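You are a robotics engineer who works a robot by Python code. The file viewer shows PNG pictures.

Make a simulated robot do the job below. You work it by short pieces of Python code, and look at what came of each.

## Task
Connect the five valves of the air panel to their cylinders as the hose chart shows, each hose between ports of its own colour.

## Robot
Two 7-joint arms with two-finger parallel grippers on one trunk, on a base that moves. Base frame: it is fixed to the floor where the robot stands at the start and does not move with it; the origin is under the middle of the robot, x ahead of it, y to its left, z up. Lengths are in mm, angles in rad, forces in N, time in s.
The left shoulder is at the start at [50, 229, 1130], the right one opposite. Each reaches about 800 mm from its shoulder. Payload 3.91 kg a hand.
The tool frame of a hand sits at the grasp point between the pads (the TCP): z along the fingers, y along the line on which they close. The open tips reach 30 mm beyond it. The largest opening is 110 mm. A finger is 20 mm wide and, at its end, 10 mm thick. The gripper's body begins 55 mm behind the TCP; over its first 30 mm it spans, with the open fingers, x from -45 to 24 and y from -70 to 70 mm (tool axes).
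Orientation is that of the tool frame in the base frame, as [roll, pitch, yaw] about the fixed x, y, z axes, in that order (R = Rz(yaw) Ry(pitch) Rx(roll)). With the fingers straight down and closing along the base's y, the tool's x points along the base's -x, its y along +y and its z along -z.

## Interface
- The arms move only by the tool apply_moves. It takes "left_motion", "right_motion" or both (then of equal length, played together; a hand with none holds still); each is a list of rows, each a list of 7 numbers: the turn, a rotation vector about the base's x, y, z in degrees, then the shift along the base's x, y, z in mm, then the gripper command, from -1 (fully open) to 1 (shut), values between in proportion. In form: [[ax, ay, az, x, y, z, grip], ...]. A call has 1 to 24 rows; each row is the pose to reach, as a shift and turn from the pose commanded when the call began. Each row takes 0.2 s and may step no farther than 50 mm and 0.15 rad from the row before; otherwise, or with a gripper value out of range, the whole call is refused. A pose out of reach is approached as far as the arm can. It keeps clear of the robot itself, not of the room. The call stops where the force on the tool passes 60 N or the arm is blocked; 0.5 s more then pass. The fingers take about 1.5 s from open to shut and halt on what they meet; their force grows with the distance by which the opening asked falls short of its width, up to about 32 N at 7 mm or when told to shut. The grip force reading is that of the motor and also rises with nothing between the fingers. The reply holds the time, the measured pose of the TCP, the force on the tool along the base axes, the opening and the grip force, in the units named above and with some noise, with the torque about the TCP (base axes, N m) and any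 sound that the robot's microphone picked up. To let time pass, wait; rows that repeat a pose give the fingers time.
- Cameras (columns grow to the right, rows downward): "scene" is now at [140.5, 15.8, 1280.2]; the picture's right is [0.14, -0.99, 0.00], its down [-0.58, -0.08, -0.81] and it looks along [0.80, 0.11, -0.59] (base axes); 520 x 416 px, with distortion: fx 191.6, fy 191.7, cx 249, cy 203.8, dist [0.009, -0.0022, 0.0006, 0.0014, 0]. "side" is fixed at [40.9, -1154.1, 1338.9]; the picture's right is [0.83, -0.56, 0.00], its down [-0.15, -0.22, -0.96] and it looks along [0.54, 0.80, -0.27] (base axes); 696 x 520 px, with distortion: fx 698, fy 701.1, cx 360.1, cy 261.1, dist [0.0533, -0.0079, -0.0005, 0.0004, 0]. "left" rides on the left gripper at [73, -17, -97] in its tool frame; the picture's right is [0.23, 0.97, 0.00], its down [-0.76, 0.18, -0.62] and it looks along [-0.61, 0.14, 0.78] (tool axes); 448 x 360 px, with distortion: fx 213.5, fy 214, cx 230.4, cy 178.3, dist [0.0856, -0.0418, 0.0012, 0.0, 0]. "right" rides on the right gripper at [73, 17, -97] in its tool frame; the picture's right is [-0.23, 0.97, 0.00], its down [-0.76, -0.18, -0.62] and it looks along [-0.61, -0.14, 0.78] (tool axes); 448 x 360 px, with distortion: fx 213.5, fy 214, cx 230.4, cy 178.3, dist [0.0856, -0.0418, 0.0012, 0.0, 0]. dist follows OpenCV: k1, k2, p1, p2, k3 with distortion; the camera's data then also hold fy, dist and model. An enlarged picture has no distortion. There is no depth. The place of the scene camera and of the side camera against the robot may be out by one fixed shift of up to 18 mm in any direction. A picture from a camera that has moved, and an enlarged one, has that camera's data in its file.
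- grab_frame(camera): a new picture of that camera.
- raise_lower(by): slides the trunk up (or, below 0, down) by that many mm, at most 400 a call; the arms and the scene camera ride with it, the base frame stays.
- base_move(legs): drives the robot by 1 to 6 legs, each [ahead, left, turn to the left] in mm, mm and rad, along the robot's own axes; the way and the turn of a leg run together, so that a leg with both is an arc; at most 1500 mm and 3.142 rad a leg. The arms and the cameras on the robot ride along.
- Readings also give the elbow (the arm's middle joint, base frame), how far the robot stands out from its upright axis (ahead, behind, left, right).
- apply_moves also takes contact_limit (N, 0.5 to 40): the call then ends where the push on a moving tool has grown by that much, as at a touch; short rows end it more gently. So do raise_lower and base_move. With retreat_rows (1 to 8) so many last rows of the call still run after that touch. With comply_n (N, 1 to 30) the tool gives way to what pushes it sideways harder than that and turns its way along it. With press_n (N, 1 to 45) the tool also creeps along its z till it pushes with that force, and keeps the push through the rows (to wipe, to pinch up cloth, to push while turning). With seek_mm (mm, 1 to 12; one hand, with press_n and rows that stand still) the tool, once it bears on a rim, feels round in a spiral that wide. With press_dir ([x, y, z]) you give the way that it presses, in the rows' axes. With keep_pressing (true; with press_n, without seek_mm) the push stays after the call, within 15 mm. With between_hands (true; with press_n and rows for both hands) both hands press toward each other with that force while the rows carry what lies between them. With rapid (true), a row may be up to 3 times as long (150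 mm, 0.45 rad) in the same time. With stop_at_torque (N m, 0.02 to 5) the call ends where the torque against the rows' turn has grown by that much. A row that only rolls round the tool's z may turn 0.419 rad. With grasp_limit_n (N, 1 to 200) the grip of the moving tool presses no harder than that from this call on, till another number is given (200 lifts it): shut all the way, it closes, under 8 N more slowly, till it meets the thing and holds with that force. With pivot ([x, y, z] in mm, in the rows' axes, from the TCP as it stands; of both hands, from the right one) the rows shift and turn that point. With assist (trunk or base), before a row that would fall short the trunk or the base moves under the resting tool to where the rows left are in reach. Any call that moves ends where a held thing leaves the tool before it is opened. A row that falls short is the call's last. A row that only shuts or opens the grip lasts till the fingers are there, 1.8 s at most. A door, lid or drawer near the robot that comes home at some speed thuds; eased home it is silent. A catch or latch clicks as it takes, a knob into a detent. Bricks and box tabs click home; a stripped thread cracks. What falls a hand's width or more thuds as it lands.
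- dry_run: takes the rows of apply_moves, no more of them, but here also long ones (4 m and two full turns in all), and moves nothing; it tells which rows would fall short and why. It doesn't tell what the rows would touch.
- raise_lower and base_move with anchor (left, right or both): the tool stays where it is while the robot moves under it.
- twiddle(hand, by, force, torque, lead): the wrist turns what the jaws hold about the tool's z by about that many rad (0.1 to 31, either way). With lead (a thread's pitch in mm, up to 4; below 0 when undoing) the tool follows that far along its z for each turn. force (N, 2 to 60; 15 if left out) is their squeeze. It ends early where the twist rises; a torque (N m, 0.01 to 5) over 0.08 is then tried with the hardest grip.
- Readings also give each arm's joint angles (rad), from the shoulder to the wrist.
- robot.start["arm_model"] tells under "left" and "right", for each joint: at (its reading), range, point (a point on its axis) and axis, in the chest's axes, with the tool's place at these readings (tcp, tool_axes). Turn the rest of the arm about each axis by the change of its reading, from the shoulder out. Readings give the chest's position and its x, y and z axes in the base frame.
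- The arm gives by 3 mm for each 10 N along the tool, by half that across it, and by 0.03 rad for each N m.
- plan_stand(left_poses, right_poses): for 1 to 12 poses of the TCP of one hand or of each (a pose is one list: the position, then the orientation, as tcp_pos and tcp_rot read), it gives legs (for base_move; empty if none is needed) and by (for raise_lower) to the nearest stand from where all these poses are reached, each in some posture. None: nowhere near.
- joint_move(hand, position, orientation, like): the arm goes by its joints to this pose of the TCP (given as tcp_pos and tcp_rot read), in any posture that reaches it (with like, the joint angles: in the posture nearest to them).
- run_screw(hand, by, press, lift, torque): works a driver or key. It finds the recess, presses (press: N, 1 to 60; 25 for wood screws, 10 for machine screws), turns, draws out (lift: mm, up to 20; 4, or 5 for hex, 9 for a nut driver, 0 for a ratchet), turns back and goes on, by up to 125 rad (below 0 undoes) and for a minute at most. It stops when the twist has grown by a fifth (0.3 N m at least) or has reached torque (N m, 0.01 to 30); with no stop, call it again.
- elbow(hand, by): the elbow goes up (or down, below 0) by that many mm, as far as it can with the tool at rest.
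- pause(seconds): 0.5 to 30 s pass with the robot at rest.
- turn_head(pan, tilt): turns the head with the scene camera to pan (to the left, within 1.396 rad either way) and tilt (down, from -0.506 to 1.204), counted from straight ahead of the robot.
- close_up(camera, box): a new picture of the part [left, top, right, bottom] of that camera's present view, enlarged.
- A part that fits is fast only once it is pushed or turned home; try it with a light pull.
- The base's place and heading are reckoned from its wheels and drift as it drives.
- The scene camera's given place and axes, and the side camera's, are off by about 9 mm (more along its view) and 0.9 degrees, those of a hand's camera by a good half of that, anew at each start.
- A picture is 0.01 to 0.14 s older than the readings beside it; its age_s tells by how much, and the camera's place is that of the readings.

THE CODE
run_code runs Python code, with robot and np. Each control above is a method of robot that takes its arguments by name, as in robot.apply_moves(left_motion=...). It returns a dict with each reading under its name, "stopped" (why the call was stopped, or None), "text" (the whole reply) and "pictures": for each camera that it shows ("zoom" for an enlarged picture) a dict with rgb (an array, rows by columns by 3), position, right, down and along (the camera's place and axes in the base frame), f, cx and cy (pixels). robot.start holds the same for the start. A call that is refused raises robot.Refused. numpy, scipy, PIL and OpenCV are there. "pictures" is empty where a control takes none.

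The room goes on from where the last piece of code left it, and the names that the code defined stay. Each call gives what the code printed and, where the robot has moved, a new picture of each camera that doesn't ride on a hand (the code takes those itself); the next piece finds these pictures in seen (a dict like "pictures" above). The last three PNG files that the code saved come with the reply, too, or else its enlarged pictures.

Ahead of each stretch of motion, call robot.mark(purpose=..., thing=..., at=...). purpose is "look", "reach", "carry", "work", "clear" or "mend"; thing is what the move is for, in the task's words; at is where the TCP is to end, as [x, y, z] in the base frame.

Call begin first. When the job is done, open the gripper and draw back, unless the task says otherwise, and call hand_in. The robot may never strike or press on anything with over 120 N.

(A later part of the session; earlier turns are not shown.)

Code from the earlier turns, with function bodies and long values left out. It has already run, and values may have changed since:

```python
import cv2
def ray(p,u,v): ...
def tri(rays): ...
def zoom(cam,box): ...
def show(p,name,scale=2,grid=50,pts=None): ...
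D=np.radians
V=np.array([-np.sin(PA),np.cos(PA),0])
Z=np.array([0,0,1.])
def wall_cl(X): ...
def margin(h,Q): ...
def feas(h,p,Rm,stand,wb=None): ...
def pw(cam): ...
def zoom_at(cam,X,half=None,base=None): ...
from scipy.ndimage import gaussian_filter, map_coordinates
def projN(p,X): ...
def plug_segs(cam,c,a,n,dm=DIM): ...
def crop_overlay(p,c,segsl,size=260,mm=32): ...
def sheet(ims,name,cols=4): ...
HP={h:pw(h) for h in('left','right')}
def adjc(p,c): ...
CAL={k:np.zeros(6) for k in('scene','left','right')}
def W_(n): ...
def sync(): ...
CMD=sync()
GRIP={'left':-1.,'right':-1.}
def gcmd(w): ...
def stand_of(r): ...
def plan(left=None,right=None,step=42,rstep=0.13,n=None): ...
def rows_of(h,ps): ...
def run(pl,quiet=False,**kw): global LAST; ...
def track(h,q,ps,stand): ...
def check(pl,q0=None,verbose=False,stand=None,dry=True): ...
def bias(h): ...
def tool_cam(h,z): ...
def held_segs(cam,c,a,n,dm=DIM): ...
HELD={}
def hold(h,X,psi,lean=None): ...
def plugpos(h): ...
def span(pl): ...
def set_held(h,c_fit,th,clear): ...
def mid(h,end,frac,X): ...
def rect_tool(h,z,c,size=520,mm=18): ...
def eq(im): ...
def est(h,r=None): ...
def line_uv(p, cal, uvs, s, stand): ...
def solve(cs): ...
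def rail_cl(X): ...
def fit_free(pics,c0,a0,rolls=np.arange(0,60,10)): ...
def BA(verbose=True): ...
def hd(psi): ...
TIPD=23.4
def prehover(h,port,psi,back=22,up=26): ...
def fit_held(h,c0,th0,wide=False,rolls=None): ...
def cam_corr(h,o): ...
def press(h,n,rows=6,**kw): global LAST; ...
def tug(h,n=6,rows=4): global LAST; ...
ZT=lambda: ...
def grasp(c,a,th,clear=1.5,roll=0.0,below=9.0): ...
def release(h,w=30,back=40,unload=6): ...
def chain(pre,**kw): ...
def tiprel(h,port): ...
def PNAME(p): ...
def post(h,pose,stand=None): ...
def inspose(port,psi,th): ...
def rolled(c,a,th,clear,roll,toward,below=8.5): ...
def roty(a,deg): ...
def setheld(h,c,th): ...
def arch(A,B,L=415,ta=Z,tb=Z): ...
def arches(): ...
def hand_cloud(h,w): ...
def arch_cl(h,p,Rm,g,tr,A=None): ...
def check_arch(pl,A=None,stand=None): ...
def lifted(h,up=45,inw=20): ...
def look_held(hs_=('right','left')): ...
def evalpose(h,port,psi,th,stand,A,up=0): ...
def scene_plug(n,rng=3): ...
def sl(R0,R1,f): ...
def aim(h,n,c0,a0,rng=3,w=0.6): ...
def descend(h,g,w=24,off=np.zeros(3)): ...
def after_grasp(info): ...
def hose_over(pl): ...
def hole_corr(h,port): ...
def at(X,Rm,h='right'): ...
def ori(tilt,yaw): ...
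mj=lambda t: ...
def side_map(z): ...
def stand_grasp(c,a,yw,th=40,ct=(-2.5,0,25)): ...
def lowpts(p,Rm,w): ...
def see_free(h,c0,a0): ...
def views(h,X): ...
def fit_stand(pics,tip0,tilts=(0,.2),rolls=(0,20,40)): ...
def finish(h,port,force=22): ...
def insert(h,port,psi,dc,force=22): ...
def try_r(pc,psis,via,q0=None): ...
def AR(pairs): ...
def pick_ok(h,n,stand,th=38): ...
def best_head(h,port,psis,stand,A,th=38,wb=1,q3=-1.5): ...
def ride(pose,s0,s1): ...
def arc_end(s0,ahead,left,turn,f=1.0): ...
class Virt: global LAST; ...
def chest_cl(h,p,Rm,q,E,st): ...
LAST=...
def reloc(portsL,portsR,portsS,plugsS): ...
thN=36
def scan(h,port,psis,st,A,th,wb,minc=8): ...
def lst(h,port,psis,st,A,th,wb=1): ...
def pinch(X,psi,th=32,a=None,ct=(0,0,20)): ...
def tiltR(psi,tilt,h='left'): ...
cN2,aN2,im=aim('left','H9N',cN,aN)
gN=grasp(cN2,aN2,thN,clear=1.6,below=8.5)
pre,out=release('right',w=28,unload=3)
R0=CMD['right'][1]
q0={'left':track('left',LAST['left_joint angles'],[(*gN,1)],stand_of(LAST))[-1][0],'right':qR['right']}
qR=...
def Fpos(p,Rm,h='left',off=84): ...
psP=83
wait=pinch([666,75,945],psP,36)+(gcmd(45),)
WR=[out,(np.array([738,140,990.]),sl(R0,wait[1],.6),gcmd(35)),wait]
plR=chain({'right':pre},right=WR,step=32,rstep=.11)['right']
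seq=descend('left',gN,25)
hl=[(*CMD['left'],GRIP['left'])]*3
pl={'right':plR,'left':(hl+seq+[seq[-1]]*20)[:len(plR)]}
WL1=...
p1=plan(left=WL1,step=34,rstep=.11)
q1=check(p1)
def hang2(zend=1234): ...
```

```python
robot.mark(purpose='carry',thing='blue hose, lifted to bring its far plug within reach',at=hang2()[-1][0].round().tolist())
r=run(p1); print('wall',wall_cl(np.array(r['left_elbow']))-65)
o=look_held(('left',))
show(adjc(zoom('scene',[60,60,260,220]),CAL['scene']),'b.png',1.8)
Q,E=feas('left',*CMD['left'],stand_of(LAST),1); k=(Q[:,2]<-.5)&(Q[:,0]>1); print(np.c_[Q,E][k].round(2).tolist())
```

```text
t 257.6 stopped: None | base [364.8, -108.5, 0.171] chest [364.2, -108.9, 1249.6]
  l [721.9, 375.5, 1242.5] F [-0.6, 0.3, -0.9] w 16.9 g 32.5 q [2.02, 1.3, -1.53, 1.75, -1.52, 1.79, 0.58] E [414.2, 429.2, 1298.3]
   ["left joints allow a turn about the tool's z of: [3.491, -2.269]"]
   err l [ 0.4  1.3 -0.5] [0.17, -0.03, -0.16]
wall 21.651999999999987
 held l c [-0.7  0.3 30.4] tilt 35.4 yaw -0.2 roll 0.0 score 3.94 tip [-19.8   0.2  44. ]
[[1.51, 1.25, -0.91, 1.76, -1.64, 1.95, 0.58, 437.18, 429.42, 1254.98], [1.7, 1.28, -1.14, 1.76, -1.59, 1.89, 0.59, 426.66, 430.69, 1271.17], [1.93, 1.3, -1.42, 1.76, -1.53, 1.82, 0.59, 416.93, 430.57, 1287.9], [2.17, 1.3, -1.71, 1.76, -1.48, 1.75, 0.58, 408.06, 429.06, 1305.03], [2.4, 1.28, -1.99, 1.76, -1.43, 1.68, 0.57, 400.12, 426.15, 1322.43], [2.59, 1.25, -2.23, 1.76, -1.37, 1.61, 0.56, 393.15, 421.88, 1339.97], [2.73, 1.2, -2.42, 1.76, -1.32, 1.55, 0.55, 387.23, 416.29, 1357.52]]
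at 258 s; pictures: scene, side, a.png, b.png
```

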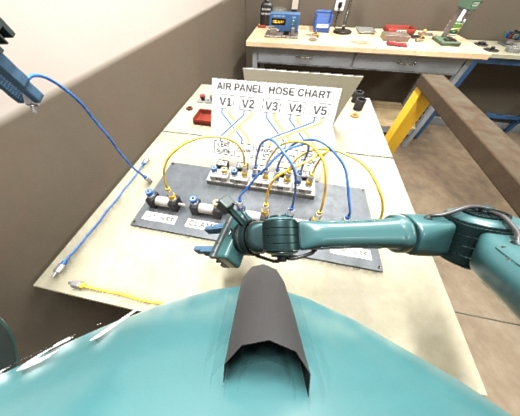

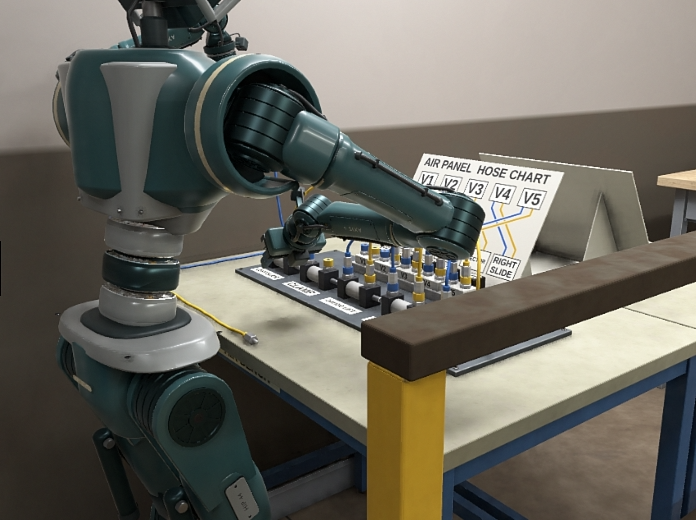

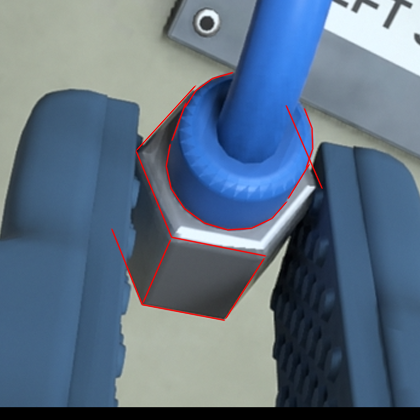

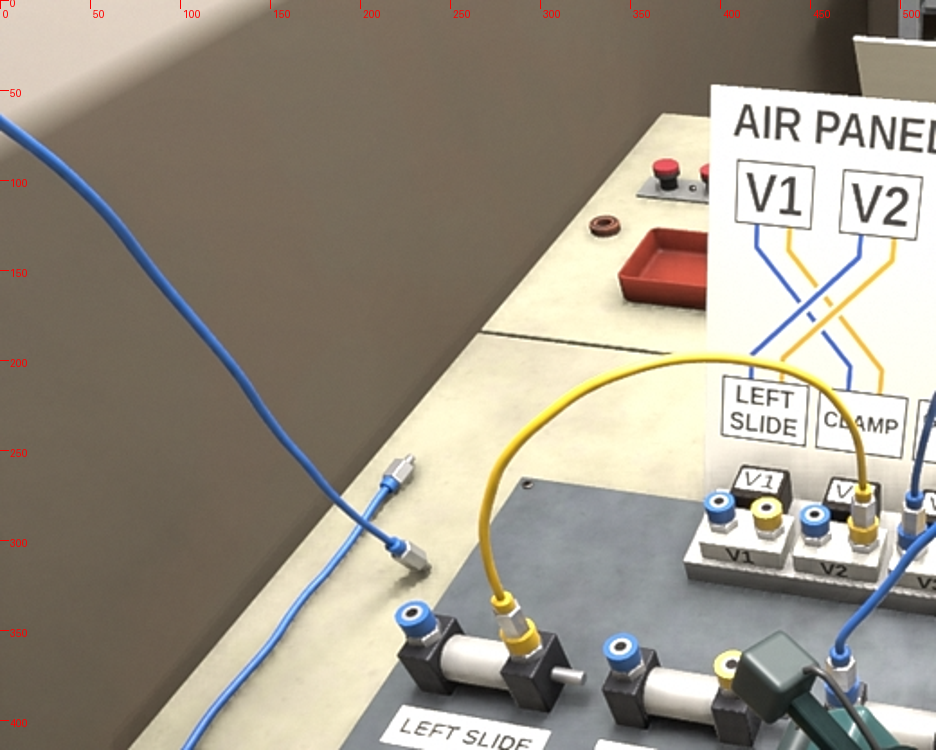

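```python
Fp=[(790,403,1258),(725,385,1266),(693,300,1266),(678,215,1256),(670,152,1234)]
def hangvia(Fp,psis,tilts,off=84): return [at(np.array(F_,float)-hd(ps)*off,tiltR(ps,t_),'left') for F_,ps,t_ in zip(Fp,psis,tilts)]
out_=[]
for psis in((16,14,0,-18,-25),(25,35,30,10,-10),(28,45,45,35,20),(10,0,-20,-40,-50),(20,20,10,0,-10),(25,40,20,-15,-45)):
    for tl in((37,37,38,39,40),(33,28,28,30,32),(33,30,35,42,46),(42,45,45,45,45)):
        p2=plan(left=hangvia(Fp,psis,tl),step=20,rstep=.08); TR=track('left',LAST['left_joint angles'],p2['left'],stand_of(LAST)); Q=np.array([t[0] for t in TR]); m=margin('left',Q)
        print(psis,tl,len(Q),'margins',m.min(0).round(2).tolist(),'q2max',Q[:,1].max().round(2),'end',Q[-1].round(1).tolist(),TR[-1][2].round())
```

```text
(16, 14, 0, -18, -25) (37, 37, 38, 39, 40) 18 margins [0.14, 1.11, 0.53, 0.15, 1.36, 0.06, 2.35] q2max 1.46 end [2.7, 1.3, -1.8, 2.4, -0.9, 1.7, 0.6] [ 372.  425. 1333.]
(16, 14, 0, -18, -25) (33, 28, 28, 30, 32) 18 margins [0.55, 1.0, 1.02, 0.08, 1.35, 0.11, 2.34] q2max 1.57 end [2.4, 1.4, -1.5, 2.4, -1.0, 1.7, 0.6] [ 363.  432. 1297.]
(16, 14, 0, -18, -25) (33, 30, 35, 42, 46) 18 margins [0.24, 1.04, 0.67, 0.21, 1.35, 0.06, 2.34] q2max 1.52 end [2.7, 1.2, -1.9, 2.3, -0.9, 1.7, 0.6] [ 386.  418. 1353.]
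(16, 14, 0, -18, -25) (42, 45, 45, 45, 45) 18 margins [0.08, 1.2, 0.35, 0.2, 1.36, 0.04, 2.38] q2max 1.37 end [2.7, 1.2, -1.9, 2.3, -0.9, 1.7, 0.6] [ 382.  419. 1352.]
(25, 35, 30, 10, -10) (37, 37, 38, 39, 40) 21 margins [0.18, 1.27, 0.49, 0.1, 1.35, 0.1, 1.69] q2max 1.3 end [2.6, 1.2, -1.8, 2.4, -0.9, 1.7, 0.9] [ 389.  416. 1357.]
(25, 35, 30, 10, -10) (33, 28, 28, 30, 32) 21 margins [0.21, 1.2, 0.62, 0.02, 1.33, 0.1, 1.63] q2max 1.36 end [2.6, 1.3, -1.7, 2.5, -1.0, 1.6, 1.0] [ 375.  424. 1336.]
(25, 35, 30, 10, -10) (33, 30, 35, 42, 46) 21 margins [0.2, 1.22, 0.57, 0.17, 1.34, 0.09, 1.66] q2max 1.35 end [2.6, 1.2, -1.8, 2.3, -0.9, 1.7, 0.9] [ 400.  410. 1371.]
(25, 35, 30, 10, -10) (42, 45, 45, 45, 45) 21 margins [0.16, 1.28, 0.39, 0.16, 1.36, 0.11, 1.74] q2max 1.29 end [2.6, 1.2, -1.8, 2.4, -0.9, 1.7, 0.9] [ 397.  411. 1370.]
(28, 45, 45, 35, 20) (37, 37, 38, 39, 40) 20 margins [0.21, 1.28, 0.47, 0.12, 1.35, 0.11, 1.29] q2max 1.29 end [2.6, 0.9, -1.8, 2.4, -0.9, 1.6, 1.6] [ 431.  375. 1425.]
(28, 45, 45, 35, 20) (33, 28, 28, 30, 32) 21 margins [0.21, 1.27, 0.53, 0.04, 1.33, 0.11, 1.19] q2max 1.3 end [2.6, 0.9, -1.7, 2.5, -1.0, 1.6, 1.7] [ 431.  374. 1428.]
(28, 45, 45, 35, 20) (33, 30, 35, 42, 46) 20 margins [0.22, 1.27, 0.51, 0.18, 1.33, 0.11, 1.31] q2max 1.3 end [2.6, 0.9, -1.8, 2.3, -0.8, 1.6, 1.6] [ 436.  376. 1422.]
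(28, 45, 45, 35, 20) (42, 45, 45, 45, 45) 20 margins [0.2, 1.28, 0.39, 0.17, 1.36, 0.12, 1.35] q2max 1.28 end [2.6, 0.9, -1.8, 2.3, -0.9, 1.6, 1.6] [ 432.  375. 1425.]
(10, 0, -20, -40, -50) (37, 37, 38, 39, 40) 19 margins [0.13, 1.05, 0.51, 0.3, 1.36, 0.04, 2.43] q2max 1.52 end [2.7, 1.4, -2.0, 2.2, -1.0, 1.7, -0.0] [ 367.  428. 1318.]
(10, 0, -20, -40, -50) (33, 28, 28, 30, 32) 19 margins [0.69, 0.93, 1.03, 0.26, 1.35, 0.13, 2.43] q2max 1.64 end [2.2, 1.5, -1.4, 2.2, -1.0, 1.7, -0.1] [ 356.  434. 1278.]
(10, 0, -20, -40, -50) (33, 30, 35, 42, 46) 20 margins [0.35, 0.99, 0.65, 0.32, 1.35, 0.05, 2.43] q2max 1.58 end [2.6, 1.3, -1.9, 2.2, -1.0, 1.8, -0.0] [ 384.  423. 1337.]
(10, 0, -20, -40, -50) (42, 45, 45, 45, 45) 19 margins [0.05, 1.15, 0.31, 0.32, 1.36, 0.01, 2.44] q2max 1.41 end [2.7, 1.3, -2.0, 2.2, -0.9, 1.7, -0.0] [ 377.  423. 1340.]
(20, 20, 10, 0, -10) (37, 37, 38, 39, 40) 18 margins [0.15, 1.15, 0.52, 0.1, 1.35, 0.07, 2.05] q2max 1.42 end [2.7, 1.2, -1.8, 2.4, -0.9, 1.7, 0.9] [ 387.  416. 1359.]
(20, 20, 10, 0, -10) (33, 28, 28, 30, 32) 18 margins [0.33, 1.05, 0.88, 0.02, 1.34, 0.09, 2.02] q2max 1.52 end [2.6, 1.3, -1.7, 2.5, -1.0, 1.6, 1.0] [ 376.  424. 1336.]
(20, 20, 10, 0, -10) (33, 30, 35, 42, 46) 18 margins [0.21, 1.09, 0.66, 0.17, 1.34, 0.07, 2.06] q2max 1.48 end [2.6, 1.2, -1.8, 2.3, -0.9, 1.7, 0.9] [ 398.  410. 1372.]
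(20, 20, 10, 0, -10) (42, 45, 45, 45, 45) 18 margins [0.11, 1.23, 0.36, 0.16, 1.36, 0.06, 2.08] q2max 1.33 end [2.7, 1.2, -1.9, 2.4, -0.9, 1.7, 0.9] [ 394.  410. 1372.]
(25, 40, 20, -15, -45) (37, 37, 38, 39, 40) 26 margins [0.17, 1.17, 0.5, 0.25, 1.35, 0.1, 1.77] q2max 1.39 end [2.6, 1.4, -1.9, 2.2, -1.0, 1.7, 0.1] [ 368.  429. 1316.]
(25, 40, 20, -15, -45) (33, 28, 28, 30, 32) 27 margins [0.21, 1.05, 0.61, 0.17, 1.33, 0.1, 1.73] q2max 1.51 end [2.6, 1.5, -1.8, 2.3, -1.0, 1.7, 0.0] [ 349.  433. 1284.]
(25, 40, 20, -15, -45) (33, 30, 35, 42, 46) 27 margins [0.19, 1.21, 0.57, 0.27, 1.33, 0.1, 1.72] q2max 1.36 end [2.6, 1.3, -1.9, 2.2, -0.9, 1.8, 0.1] [ 382.  423. 1340.]
(25, 40, 20, -15, -45) (42, 45, 45, 45, 45) 26 margins [0.15, 1.25, 0.39, 0.29, 1.36, 0.1, 1.83] q2max 1.32 end [2.6, 1.3, -1.9, 2.2, -0.9, 1.8, 0.1] [ 379.  423. 1337.]
at 258 s; pictures: none, as the robot has not moved
```

```python
Fp=[(790,403,1258),(725,385,1268),(693,300,1268),(678,215,1260),(670,152,1238)]
p2=plan(left=hangvia(Fp,(24,32,22,2,-15),(38,40,42,45,46)),step=19,rstep=.075); check(p2)
d=robot.dry_run(left_motion=rows_of('left',p2['left']))['text']
if 'every row' in d:
    r=run(p2); o=look_held(('left',))
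    sheet([HP['left']['rgb'],HP['right']['rgb']],'b.png',2)
```

```text
rows 21 arm-arm 194@20
 l err 0.2 margin 0.10(j6@8) wall 21 rail 733 chart 135 chest 83 lowest 1206 q_end [2.65, 1.18, -1.85, 2.33, -0.88, 1.72, 0.79] E [ 393.6  412.3 1366.9]
 dry: every row is in reach
t 262.4 stopped: None | base [364.8, -108.5, 0.171] chest [364.2, -109.5, 1245.1]
  l [583.7, 171.3, 1265.6] F [0.2, -0.3, -0.9] w 16.9 g 32.4 q [2.4, 1.19, -1.57, 2.31, -0.9, 1.81, 0.85] E [411.2, 414.2, 1345.0]
   ["left joints allow a turn about the tool's z of: [4.014, -2.269]"]
   err l [ 0.1  1.4 -0.8] [0.04, 0.31, 0.13]
 held l c [-0.4  0.2 30. ] tilt 35.2 yaw -0.2 roll 0.0 score 3.46 tip [-19.5   0.1  43.5]
at 263 s; pictures: scene, side, a.png, b.png
```

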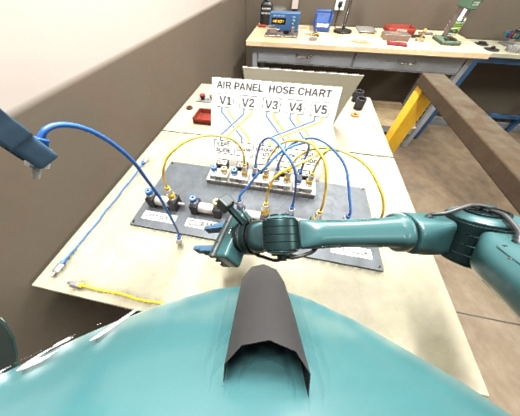

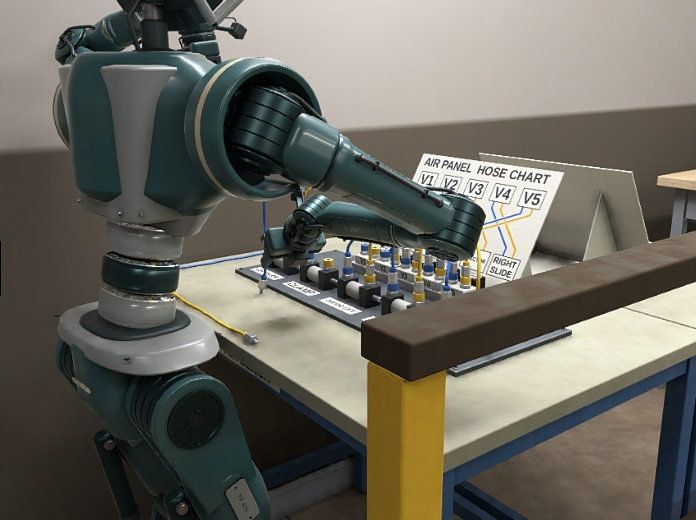

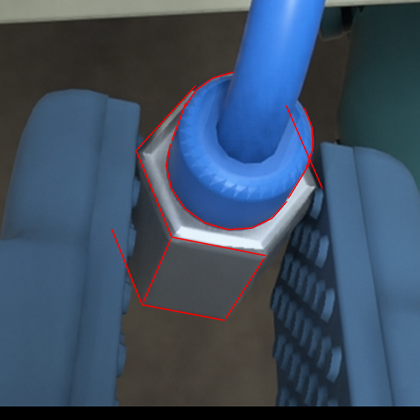

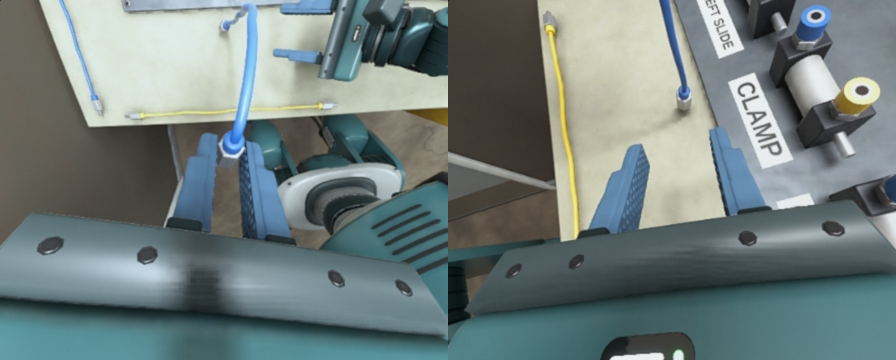

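```python
S2=adjc(pw('scene'),CAL['scene']); Sd=side_map(pw('side')); HR=adjc(pw('right'),CAL['right'])
X=tri([ray(S2,180,240),ray(Sd,262,286),ray(HR,236,100)]); X=X[0] if isinstance(X,tuple) else X; print(X)
def views3(h,X,half=45):
    zc=adjc(zoom_at(h,X,half=half,base=adjc(HP[h],CAL[h])),CAL[h]); zd=side_map(zoom_at('side',X,base=side_map(pw('side')))); zs=adjc(zoom_at('scene',X,base=adjc(pw('scene'),CAL['scene'])),CAL['scene']); return [zc,zd,zs]
Vw=views3('right',X+[0,0,15],55)
tip0=X.copy(); tip0[2]=ZT()+1; tip0[1]+=5
cF,aF,nF,ims=fit_stand(Vw,tip0); 
def tube_pts(pics,c,a,ds=(30,40,50,60,70),col='b'):
    out=[]; last=c-a*20; dirn=-a
    for d in ds:
        P0=last+dirn*(d-(ds[ds.index(d)-1] if ds.index(d) else 20)); e1=np.cross(dirn,[0,1,0]); e1/=np.linalg.norm(e1); e2=np.cross(dirn,e1); g=np.arange(-7,7.1,.25); G=P0+g[:,None,None]*e1+g[None,:,None]*e2; sc=0
        for p in pics:
            im=p['rgb'].astype(np.float32); m=(im[...,2]-im[...,0])/(im[...,2]+im[...,0]+20)*(1 if col=='b' else -1); m=(m>.3).astype(np.float32); s=p['f']/((P0-p['position'])@p['along']); m=gaussian_filter(m,s*2)
            uv=projN(p,G.reshape(-1,3)).astype(np.float32); sc=sc+cv2.remap(m,uv[:,:1],uv[:,1:],cv2.INTER_LINEAR).ravel()
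        P=G.reshape(-1,3)[np.argmax(sc)]; dirn=(P-last)/np.linalg.norm(P-last)*.5+dirn*.5; dirn/=np.linalg.norm(dirn); last=P; out.append(P)
    return np.array(out)
TP=tube_pts(Vw,cF,aF); print(TP)
sheet(ims,'a.png',3); sheet([crop_overlay(p_,TP[1],[(TP[i],TP[i+1],1) for i in range(4)],400,55) for p_ in Vw],'b.png',3)
```

```text
[677.3 172.2 868. ]
fit [678.4 171.2 872.6] [-0.143, 0.204, -0.968] [-0.46, 0.85, 0.25] offs [ 0.1 -0.4  0.6 -0.9] -10.367093616021622
[[678.5 158.5 900.8]
 [677.4 152.7 909. ]
 [678.7 147.1 917.4]
 [678.7 141.  925.5]
 [678.8 134.9 933.4]]
at 263 s; pictures: a.png, b.png
```

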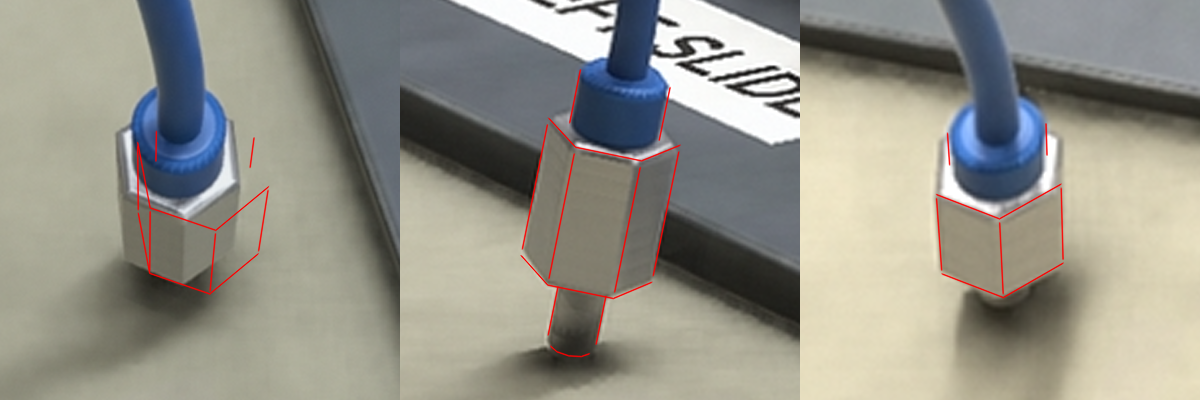

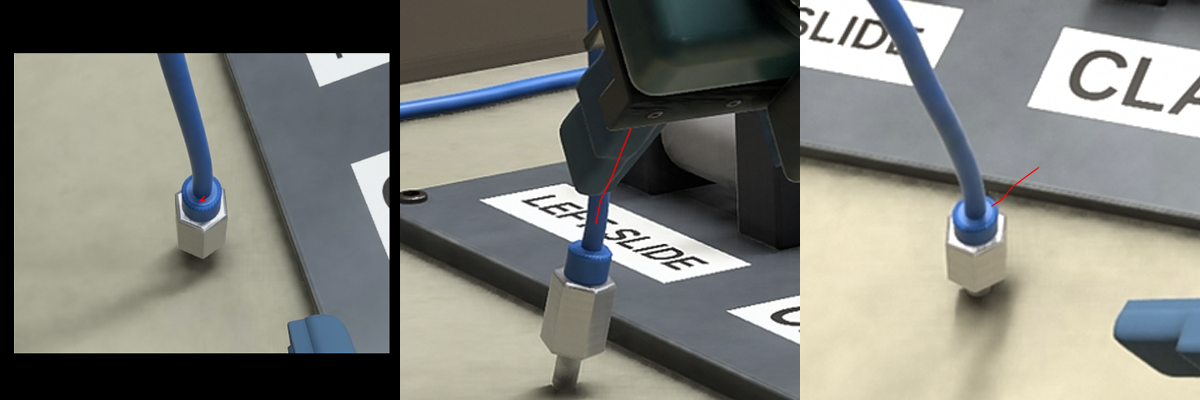

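```python
sync(); Vw=views3('right',cF+[0,0,35],70)
def tube_z(pics,X0,zs,col='b',rng=16):
    out=[]; last=np.array(X0[:2],float); g=np.arange(-rng,rng+.1,.25); Ms=[]
    for p in pics:
        im=p['rgb'].astype(np.float32); R_,G_,B_=im[...,0],im[...,1],im[...,2]
        m=((B_-G_)/(B_+G_+10)>.16)&((B_-R_)/(B_+R_+10)>.25) if col=='b' else ((G_-B_)/(G_+B_+10)>.35)
        s=p['f']/((np.array(X0)-p['position'])@p['along']); Ms.append(gaussian_filter(m.astype(np.float32),s*2))
    for z_ in zs:
        G=np.c_[(last[0]+g[:,None]+0*g[None]).ravel(),(last[1]+g[None]+0*g[:,None]).ravel(),np.full(len(g)**2,z_)]; sc=1
        for p,m in zip(pics,Ms):
            uv=projN(p,G).astype(np.float32).reshape(len(g),len(g),2); sc=sc*(cv2.remap(m,uv[...,0],uv[...,1],cv2.INTER_LINEAR).ravel()+.05)
        sc=sc*(1-.0004*np.sum((G[:,:2]-last)**2,1)); P=G[np.argmax(sc)]; last=P[:2]; out.append(P)
    return np.array(out)
TP=tube_z([Vw[0],Vw[2]],cF-aF*25,np.arange(905,956,10)); print(TP)
sheet([crop_overlay(p_,TP[1],[(TP[i],TP[i+1],1) for i in range(len(TP)-1)]+plug_segs(p_['position'],cF,aF,nF),450,60) for p_ in Vw],'b.png',3)
```

```text
[[674.5 157.6 905. ]
 [673.7 151.4 915. ]
 [679.  141.4 925. ]
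 [679.2 133.6 935. ]
 [679.2 125.9 945. ]
 [679.2 118.1 955. ]]
at 263 s; pictures: b.png
```

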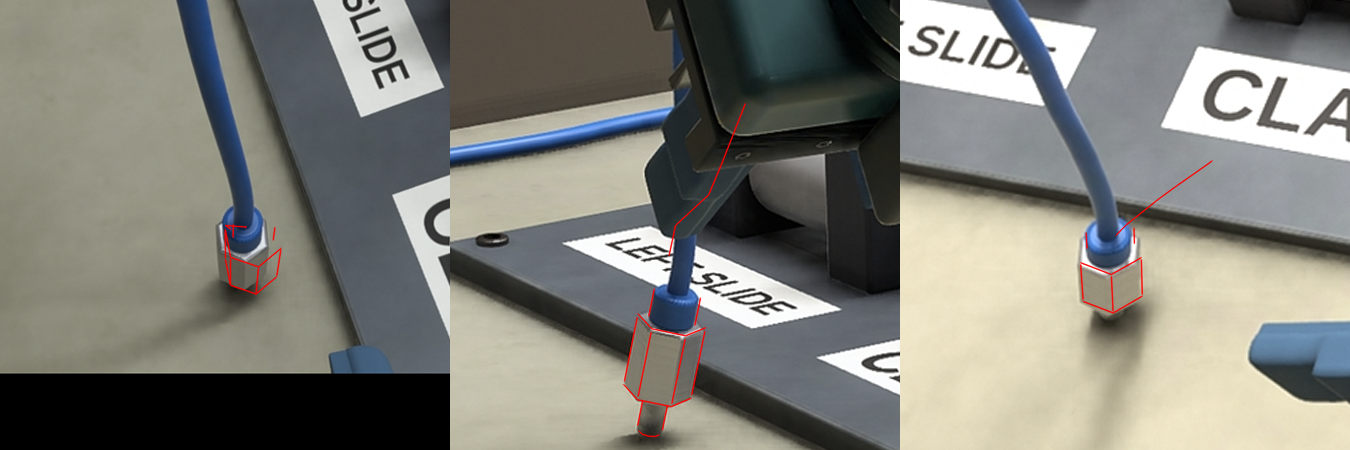

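```python
cF,aF,nF,ims=fit_free(Vw,cF+[-3,-4,3],aF,rolls=[0,20,40]); print('tip',cF+aF*TIPD)
def tube_z(pics,X0,zs,col='b',rng=6,dirn=Z):
    out=[]; last=np.array(X0,float); g=np.arange(-rng,rng+.1,.25); Ms=[]; sl_=dirn[:2]/dirn[2]
    for p in pics:
        im=p['rgb'].astype(np.float32); R_,G_,B_=im[...,0],im[...,1],im[...,2]
        m=((B_-R_)/(B_+R_+10)>.17)&((B_-G_)/(B_+G_+10)>.09) if col=='b' else ((G_-B_)/(G_+B_+10)>.3)
        s=p['f']/((np.array(X0)-p['position'])@p['along']); Ms.append(gaussian_filter(m.astype(np.float32),s*2))
    for z_ in zs:
        P0=last[:2]+sl_*(z_-last[2]); G=np.c_[(P0[0]+g[:,None]+0*g[None]).ravel(),(P0[1]+g[None]+0*g[:,None]).ravel(),np.full(len(g)**2,z_)]; sc=1
        for p,m in zip(pics,Ms):
            uv=projN(p,G).astype(np.float32).reshape(len(g),len(g),2); sc=sc*(cv2.remap(m,uv[...,0],uv[...,1],cv2.INTER_LINEAR).ravel()+.05)
        sc=sc*(1-.004*np.sum((G[:,:2]-P0)**2,1)); P=G[np.argmax(sc)]; sl_=.5*sl_+.5*(P[:2]-last[:2])/(z_-last[2]); last=P; out.append(P)
    return np.array(out)
TP=tube_z([Vw[0],Vw[2]],cF-aF*20,np.arange(912,956,8),dirn=-aF*.5+Z*.5); print(TP)
sheet([crop_overlay(p_,TP[1],[(TP[i],TP[i+1],1) for i in range(len(TP)-1)]+plug_segs(p_['position'],cF,aF,nF),450,60) for p_ in Vw],'b.png',3)
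```

```text
fit [675.5 169.4 875.7] [-0.143, 0.2, -0.969] [0.98, -0.1, -0.17] offs [-2.  -2.1 -0.2  0.8] -11.375605628311174
tip [672.1 174.1 853. ]
[[680.  161.4 912. ]
 [680.2 159.8 920. ]
 [680.7 159.9 928. ]
 [680.1 158.9 936. ]
 [679.8 157.8 944. ]
 [679.4 157.1 952. ]]
at 263 s; pictures: b.png
```

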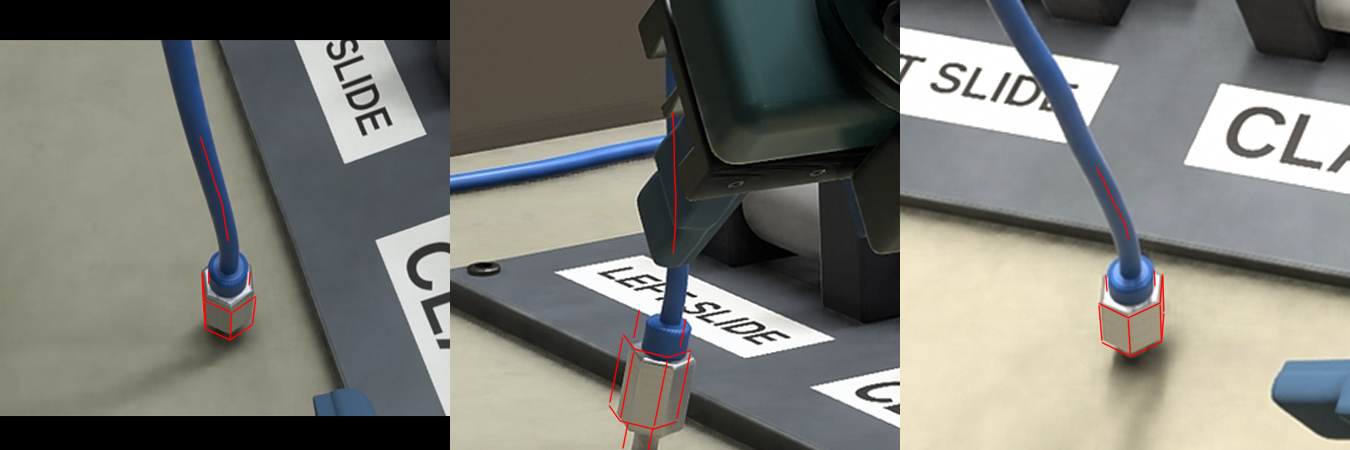

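```python
XP=np.array([680.5,160,929.]); gP=pinch(XP,psP,36,a=np.array([0,.06,-1])/np.hypot(.06,1))
g=gcmd(26)
plR=plan(right=[(gP[0]-gP[1][:,2]*30+[0,0,-6],gP[1],gcmd(32)),(gP[0],gP[1],g)],step=22)['right']
pl={'right':plR+[(gP[0],gP[1],1.0)]*2}; check(pl); check_arch(pl)
robot.mark(purpose='reach',thing='blue hose, just above its free plug',at=gP[0].round().tolist())
r=run(pl,grasp_limit_n=16)
Vw=views3('right',XP-[0,0,20],60); sheet([crop_overlay(p_,XP-[0,0,25],[],450,60) for p_ in Vw],'b.png',3)
```

```text
rows 8 arm-arm 180@4
 r err 0.0 margin 0.27(j5@3) wall 356 rail 123 chart 135 chest 91 lowest 939 q_end [0.98, 0.16, -1.63, 1.72, -2.58, 0.56, 0.49] E [ 710.6 -313.1 1072.3]
 dry: every row is in reach
 arch r [84, 79, 75, 74, 74, 75, 75, 75] (74, 'body', 'V5b-GLb')
t 266.1 stopped: None | base [364.8, -108.5, 0.171] chest [365.1, -108.2, 1250.2]
  r [680.5, 143.6, 938.8] F [0.1, 0.1, 0.4] w 5.1 g 17.0 q [1.0, 0.16, -1.67, 1.7, -2.58, 0.53, 0.52] E [712.3, -309.4, 1086.3]
   ["right joints allow a turn about the tool's z of: [2.443, -4.014]"]
   err r [ 0.5 -0.6  1.7] [-0.18, 0.11, 0.3]
at 266 s; pictures: scene, side, b.png
```

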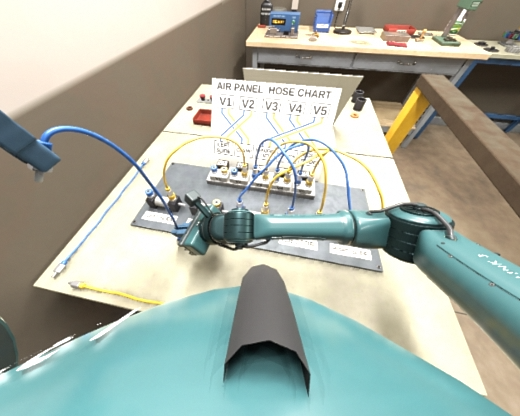

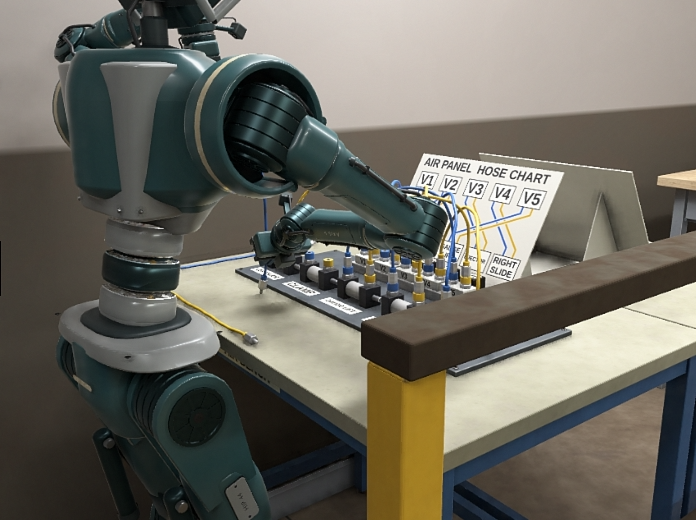

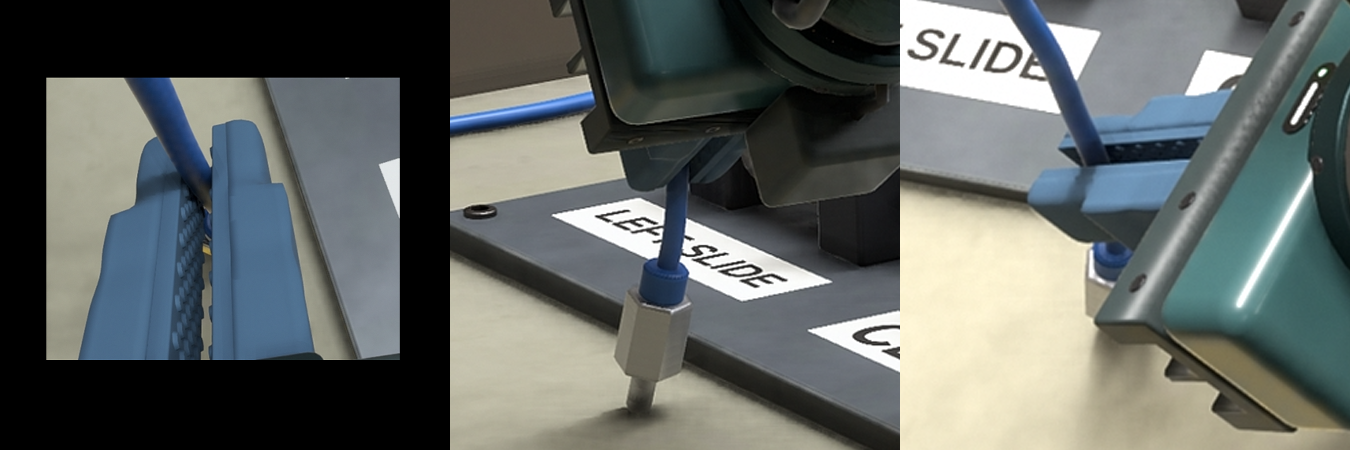

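```python
pv,pc='V2b','LSb'
T,Rt=est('right'); PLUG_R=(Rt.T@(cF+[1.5,1,-1.5]-T),Rt.T@aF,Rt.T@nF); print(PLUG_R)
a_t=np.array([-np.cos(D(36)),0,np.sin(D(36))]); HELD['right']=(np.array([0,0,20.])+a_t*20,a_t)
setheld('left',(0,29.5),35.3)
def rhold(X,psi): return pinch(X,psi,36)+(1.0,)
for psL in(-74,-80):
    eL=hold('left',W_(pv)+[0,0,TIPD+18],psL); eR=rhold([715,160,1095],80)
    WL=[at([675,255,1222],tiltR(-30,32),'left'),at([785,315,1165],tiltR(-55,15),'left'),at([885,275,1090],tiltR(psL+4,3),'left'),hold('left',[928,195,1030],psL),hold('left',W_(pv)+V*35+[0,0,68],psL),eL]
    WR=[rhold([684,160,985],psP),rhold([700,160,1070],82),eR]
    pl=plan(left=WL,right=WR,step=30,rstep=.1)
    qe=check(pl,verbose=(psL==-80)); check_arch(pl); span(pl); hose_over(pl)
```

```text
(array([-40.8,  -4.5,  58.5]), array([-0.7, -0.1,  0.7]), array([-0.2,  1. ,  0. ]))
rows 23 arm-arm 81@22
 l err 0.0 margin 0.20(j4@0) wall 12 rail 636 chart 99 chest 94 lowest 986 q_end [1.36, 0.58, -1.74, 1.03, -0.53, 0.87, -1.5] E [ 608.9  321.8 1191.3]
 r err 0.0 margin 0.27(j5@0) wall 356 rail 194 chart 135 chest 115 lowest 942 q_end [1.37, 0.16, -1.48, 1.85, -2.18, 0.82, 0.54] E [ 757.4 -301.6 1189.3]
 dry: every row is in reach
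 arch l [269, 252, 235, 220, 206, 194, 182, 169, 156, 142, 123, 105, 90, 80, 73, 69, 64, 48, 31, 23, 17, 14, 20] (14, 'body', 'V2y-LSy')
 arch r [75, 75, 76, 76, 77, 78, 80, 81, 83, 84, 86, 88, 90, 92, 94, 96, 98, 100, 100, 99, 97, 94, 93] (75, 'body', 'V5b-GLb')
 hose need [372, 366, 361, 356, 351, 345, 338, 330, 322, 312, 302, 294, 287, 282, 277, 273, 271, 272, 277, 284, 293, 305, 311]
 hose above arches ['-', '-', '-', '-', '-', '-', '-', '-', '-', '-', 270, 227, 199, 173, 159, 140, 122, 107, 91, 69, 46, 18, 5]
rows 23 arm-arm 79@22
 l err 0.0 margin 0.20(j4@0) wall 12 rail 636 chart 90 chest 94 lowest 986 q_end [1.36, 0.51, -1.73, 0.88, -0.51, 1.03, -1.6] E [ 621.5  304.5 1187.5]
     [2.39, 1.23, -1.58, 2.32, -0.94, 1.79, 0.79] 0.0 [ 408.8  421.4 1340.4]
     [2.36, 1.3, -1.6, 2.28, -1.03, 1.78, 0.62] 0.0 [ 396.   427.3 1322.9]
     [2.32, 1.36, -1.62, 2.23, -1.11, 1.74, 0.44] 0.0 [ 384.9  431.2 1307.4]
     [2.28, 1.41, -1.63, 2.18, -1.17, 1.68, 0.27] 0.0 [ 376.1  433.4 1295. ]
     [2.24, 1.44, -1.65, 2.11, -1.21, 1.6, 0.09] 0.0 [ 370.5  434.5 1286.3]
     [2.19, 1.46, -1.68, 2.03, -1.21, 1.53, -0.09] 0.0 [ 368.2  435.1 1280.7]
     [2.14, 1.46, -1.71, 1.94, -1.18, 1.45, -0.28] 0.0 [ 369.4  435.4 1277.6]
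     [2.09, 1.44, -1.74, 1.83, -1.13, 1.38, -0.47] 0.0 [ 375.2  435.5 1276.9]
     [2.03, 1.41, -1.76, 1.73, -1.06, 1.32, -0.66] 0.0 [ 386.3  435.2 1277.9]
     [1.97, 1.36, -1.78, 1.63, -0.97, 1.26, -0.84] 0.0 [ 402.8  434.  1279.6]
     [1.9, 1.27, -1.8, 1.5, -0.87, 1.24, -1.01] 0.0 [ 429.2  430.3 1281.3]
     [1.82, 1.18, -1.8, 1.38, -0.77, 1.23, -1.16] 0.0 [ 458.2  423.9 1279.5]
     [1.74, 1.08, -1.78, 1.24, -0.68, 1.26, -1.3] 0.0 [ 488.7  414.2 1273.5]
     [1.66, 0.97, -1.76, 1.09, -0.6, 1.3, -1.45] 0.0 [ 520.4  400.3 1263.1]
     [1.59, 0.87, -1.74, 0.95, -0.55, 1.34, -1.55] 0.0 [ 547.5  384.4 1250.7]
     [1.54, 0.8, -1.73, 0.9, -0.53, 1.33, -1.58] 0.0 [ 564.6  371.9 1240.9]
     [1.51, 0.75, -1.73, 0.87, -0.52, 1.3, -1.6] 0.0 [ 578.5  360.1 1231.5]
     [1.47, 0.69, -1.72, 0.84, -0.5, 1.27, -1.62] 0.0 [ 590.6  347.9 1222. ]
     [1.44, 0.64, -1.72, 0.84, -0.5, 1.22, -1.62] 0.0 [ 599.6  337.6 1214.4]
     [1.42, 0.6, -1.72, 0.86, -0.5, 1.17, -1.61] 0.0 [ 607.3  328.  1208.1]
     [1.4, 0.56, -1.73, 0.87, -0.51, 1.11, -1.6] 0.0 [ 613.7  318.6 1200.8]
     [1.37, 0.52, -1.73, 0.88, -0.51, 1.05, -1.6] 0.0 [ 619.3  308.8 1191.8]
     [1.36, 0.51, -1.73, 0.88, -0.51, 1.03, -1.6] 0.0 [ 621.5  304.5 1187.5]
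 r err 0.0 margin 0.27(j5@0) wall 356 rail 194 chart 135 chest 115 lowest 942 q_end [1.37, 0.16, -1.48, 1.85, -2.18, 0.82, 0.54] E [ 757.4 -301.6 1189.3]
     [1.0, 0.17, -1.66, 1.72, -2.59, 0.55, 0.53] 0.0 [ 714.1 -311.6 1081.4]
     [1.02, 0.16, -1.65, 1.73, -2.57, 0.57, 0.53] 0.0 [ 717.2 -310.7 1086.3]
     [1.04, 0.16, -1.65, 1.75, -2.55, 0.59, 0.53] 0.0 [ 720.4 -309.6 1091.7]
     [1.06, 0.16, -1.64, 1.76, -2.53, 0.61, 0.53] 0.0 [ 723.7 -308.4 1097.4]
     [1.08, 0.16, -1.64, 1.77, -2.5, 0.63, 0.53] 0.0 [ 726.9 -307.2 1103.4]
     [1.1, 0.16, -1.63, 1.79, -2.48, 0.65, 0.53] 0.0 [ 730.  -305.9 1109.4]
     [1.12, 0.15, -1.63, 1.8, -2.45, 0.67, 0.53] 0.0 [ 732.9 -304.6 1115.6]
     [1.15, 0.15, -1.62, 1.81, -2.43, 0.69, 0.54] 0.0 [ 735.6 -303.6 1121.5]
     [1.16, 0.15, -1.61, 1.82, -2.42, 0.7, 0.54] 0.0 [ 737.6 -303.4 1126. ]
     [1.18, 0.15, -1.6, 1.82, -2.4, 0.71, 0.54] 0.0 [ 739.5 -303.1 1130.5]
     [1.19, 0.15, -1.59, 1.83, -2.38, 0.72, 0.54] 0.0 [ 741.4 -302.9 1135.2]
     [1.21, 0.15, -1.58, 1.84, -2.37, 0.74, 0.54] 0.0 [ 743.3 -302.7 1140. ]
     [1.22, 0.15, -1.58, 1.85, -2.35, 0.75, 0.55] 0.0 [ 745.  -302.5 1144.8]
     [1.24, 0.15, -1.57, 1.85, -2.33, 0.75, 0.55] 0.0 [ 746.8 -302.3 1149.7]
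     [1.26, 0.15, -1.56, 1.86, -2.31, 0.76, 0.54] 0.0 [ 748.4 -302.1 1154.7]
     [1.27, 0.15, -1.55, 1.86, -2.29, 0.77, 0.54] 0.0 [ 750.  -301.9 1159.8]
     [1.29, 0.15, -1.54, 1.86, -2.27, 0.78, 0.54] 0.0 [ 751.5 -301.8 1164.8]
     [1.31, 0.16, -1.53, 1.86, -2.25, 0.79, 0.54] 0.0 [ 752.9 -301.8 1169.9]
     [1.32, 0.16, -1.52, 1.86, -2.23, 0.79, 0.54] 0.0 [ 754.1 -301.7 1174.8]
     [1.33, 0.16, -1.51, 1.86, -2.22, 0.8, 0.54] 0.0 [ 755.2 -301.5 1179.1]
     [1.35, 0.16, -1.49, 1.86, -2.2, 0.81, 0.54] 0.0 [ 756.2 -301.5 1183.4]
     [1.36, 0.16, -1.49, 1.85, -2.19, 0.82, 0.54] 0.0 [ 757.1 -301.6 1187.6]
     [1.37, 0.16, -1.48, 1.85, -2.18, 0.82, 0.54] 0.0 [ 757.4 -301.6 1189.3]
 dry: every row is in reach
 arch l [269, 252, 235, 220, 206, 193, 181, 169, 156, 141, 123, 105, 91, 80, 73, 69, 67, 56, 39, 30, 26, 23, 25] (23, 'body', 'V2y-LSy')
 arch r [75, 75, 76, 76, 77, 78, 80, 81, 83, 84, 86, 88, 90, 92, 94, 96, 98, 100, 100, 99, 97, 94, 93] (75, 'body', 'V5b-GLb')
 hose need [372, 366, 361, 356, 351, 345, 338, 330, 321, 312, 302, 293, 286, 281, 277, 273, 271, 272, 277, 284, 292, 305, 311]
 hose above arches ['-', '-', '-', '-', '-', '-', '-', '-', '-', '-', 258, 227, 199, 175, 159, 140, 122, 108, 91, 75, 52, 18, 5]
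at 266 s; pictures: scene, side
```

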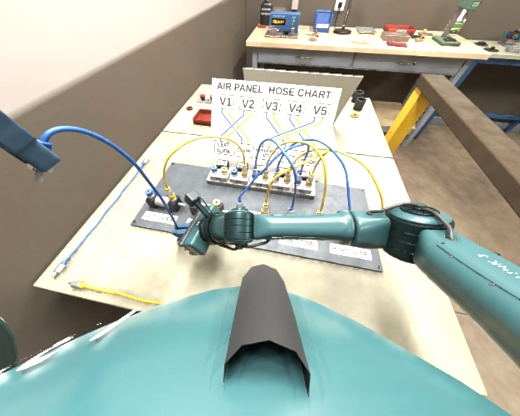

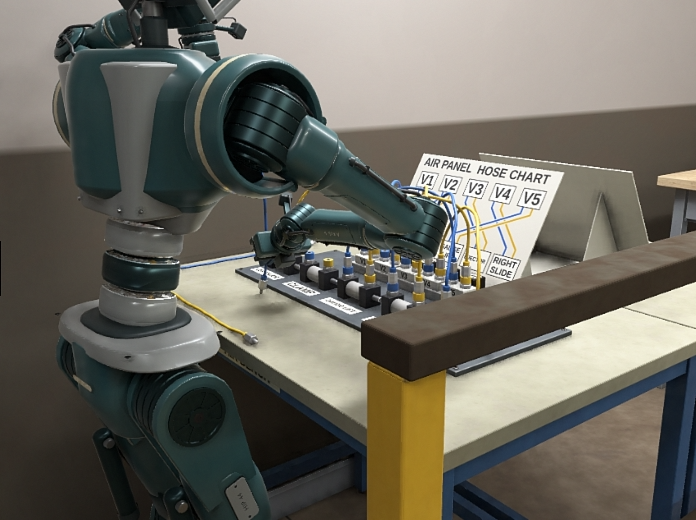

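```python
psL=-81; eL=hold('left',W_(pv)+[0,0,TIPD+18],psL); eR=rhold([748,135,1100],80)
WL=[at([700,195,1235],tiltR(-25,36),'left'),at([815,265,1180],tiltR(-50,18),'left'),at([900,255,1090],tiltR(psL+5,3),'left'),hold('left',[930,190,1028],psL),hold('left',W_(pv)+V*35+[0,0,68],psL),eL]
WR=[rhold([684,158,985],psP),rhold([705,150,1055],82),eR]
pl=plan(left=WL,right=WR,step=30,rstep=.1)
qe=check(pl); check_arch(pl); span(pl); hose_over(pl)
```

```text
rows 23 arm-arm 91@22
 l err 0.0 margin 0.21(j4@0) wall 23 rail 636 chart 89 chest 90 lowest 986 q_end [1.3, 0.5, -1.59, 0.85, -0.65, 1.08, -1.56] E [ 619.9  301.4 1174.1]
 r err 0.0 margin 0.27(j5@0) wall 356 rail 194 chart 135 chest 115 lowest 943 q_end [1.4, 0.26, -1.49, 1.84, -2.05, 0.76, 0.42] E [ 760.4 -332.  1201.4]
 dry: every row is in reach
 arch l [266, 242, 220, 200, 184, 169, 156, 143, 129, 113, 97, 83, 74, 70, 70, 70, 68, 56, 40, 31, 28, 25, 26] (25, 'body', 'V2y-LSy')
 arch r [75, 75, 76, 77, 78, 79, 80, 82, 83, 83, 84, 85, 85, 86, 86, 87, 86, 85, 84, 83, 81, 80, 79] (75, 'body', 'V5b-GLb')
 hose need [371, 366, 363, 362, 361, 356, 347, 336, 324, 312, 301, 290, 281, 274, 270, 266, 260, 257, 257, 261, 266, 276, 281]
 hose above arches ['-', '-', '-', '-', '-', '-', '-', 218, 222, 216, 202, 188, 178, 169, 161, 146, 131, 116, 101, 87, 67, 34, 14]
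at 266 s; pictures: scene, side
```

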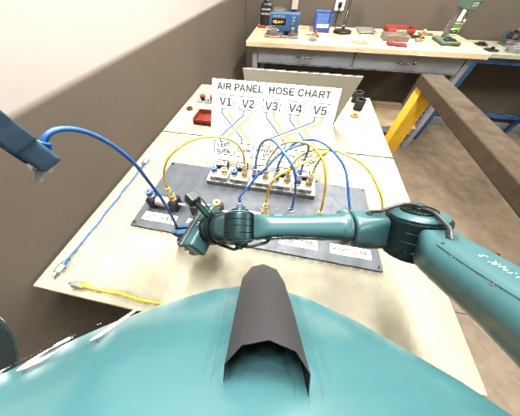

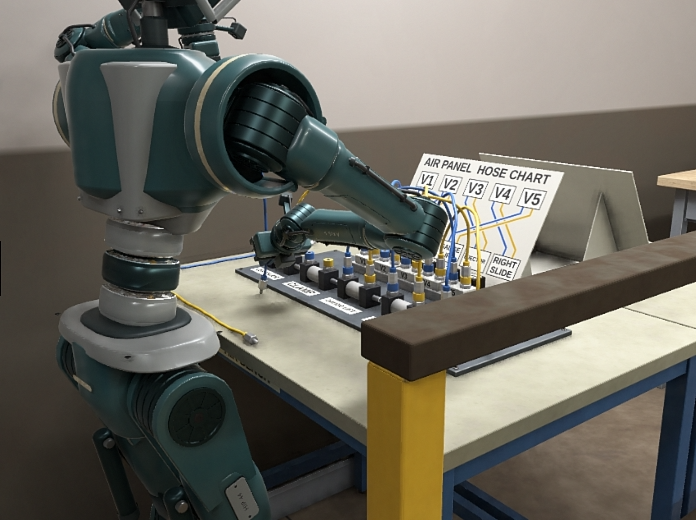

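```python
plL=plan(left=WL,step=30,rstep=.1)['left']; plR=plan(right=WR,n=13)['right']; pl={'left':plL,'right':plR+[plR[-1]]*(len(plL)-len(plR))}
qe=check(pl,dry=False); span(pl); hose_over(pl)
robot.mark(purpose='carry',thing='blue hose to V2 and LEFT SLIDE',at=eL[0].round().tolist())
r=run(pl)
o=look_held(('left',))
if not r['stopped']: dc,im=hole_corr('left',pv); sheet([im],'b.png',1)
```

```text
rows 23 arm-arm 91@22
 l err 0.0 margin 0.21(j4@0) wall 23 rail 636 chart 89 chest 90 lowest 986 q_end [1.3, 0.5, -1.59, 0.85, -0.65, 1.08, -1.56] E [ 619.9  301.4 1174.1]
 r err 0.0 margin 0.28(j5@0) wall 356 rail 194 chart 135 chest 115 lowest 946 q_end [1.41, 0.26, -1.49, 1.84, -2.05, 0.75, 0.43] E [ 760.8 -332.1 1203.7]
 hose need [368, 355, 344, 336, 328, 315, 298, 281, 264, 249, 235, 224, 222, 226, 232, 236, 236, 238, 243, 251, 261, 275, 281]
 hose above arches ['-', '-', '-', '-', '-', '-', '-', 220, 238, 236, 228, 220, 209, 197, 185, 167, 154, 136, 119, 96, 71, 35, 14]
t 271.2 stopped: None | base [364.8, -108.4, 0.171] chest [363.5, -108.4, 1245.0]
  l [941.2, 114.4, 982.6] F [1.1, -0.6, 0.6] w 16.9 g 32.5 q [1.31, 0.5, -1.59, 0.84, -0.64, 1.09, -1.56] E [617.5, 298.5, 1171.6]
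  r [746.6, 118.6, 1111.0] F [0.8, 0.4, 0.3] w 5.1 g 16.2 q [1.45, 0.26, -1.51, 1.83, -2.02, 0.73, 0.42] E [761.0, -331.6, 1206.6]
   ["left joints allow a turn about the tool's z of: [1.571, -4.887]", "right joints allow a turn about the tool's z of: [3.316, -4.887]"]
   err l [ 0.   0.1 -0.2] [-0.15, -0.01, 0.1]
   err r [ 1.9 -0.5  0.2] [-0.03, 0.06, 0.39]
 held l c [-0.5  0.3 29.9] tilt 32.3 yaw 0.6 roll -10.0 score 4.07 tip [-20.3   0.6  42.4]
 hole corr [-1.1 -2.3  0. ] score 5.79 reading corr [-0.4 -0.3]
at 271 s; pictures: scene, side, a.png, b.png
```

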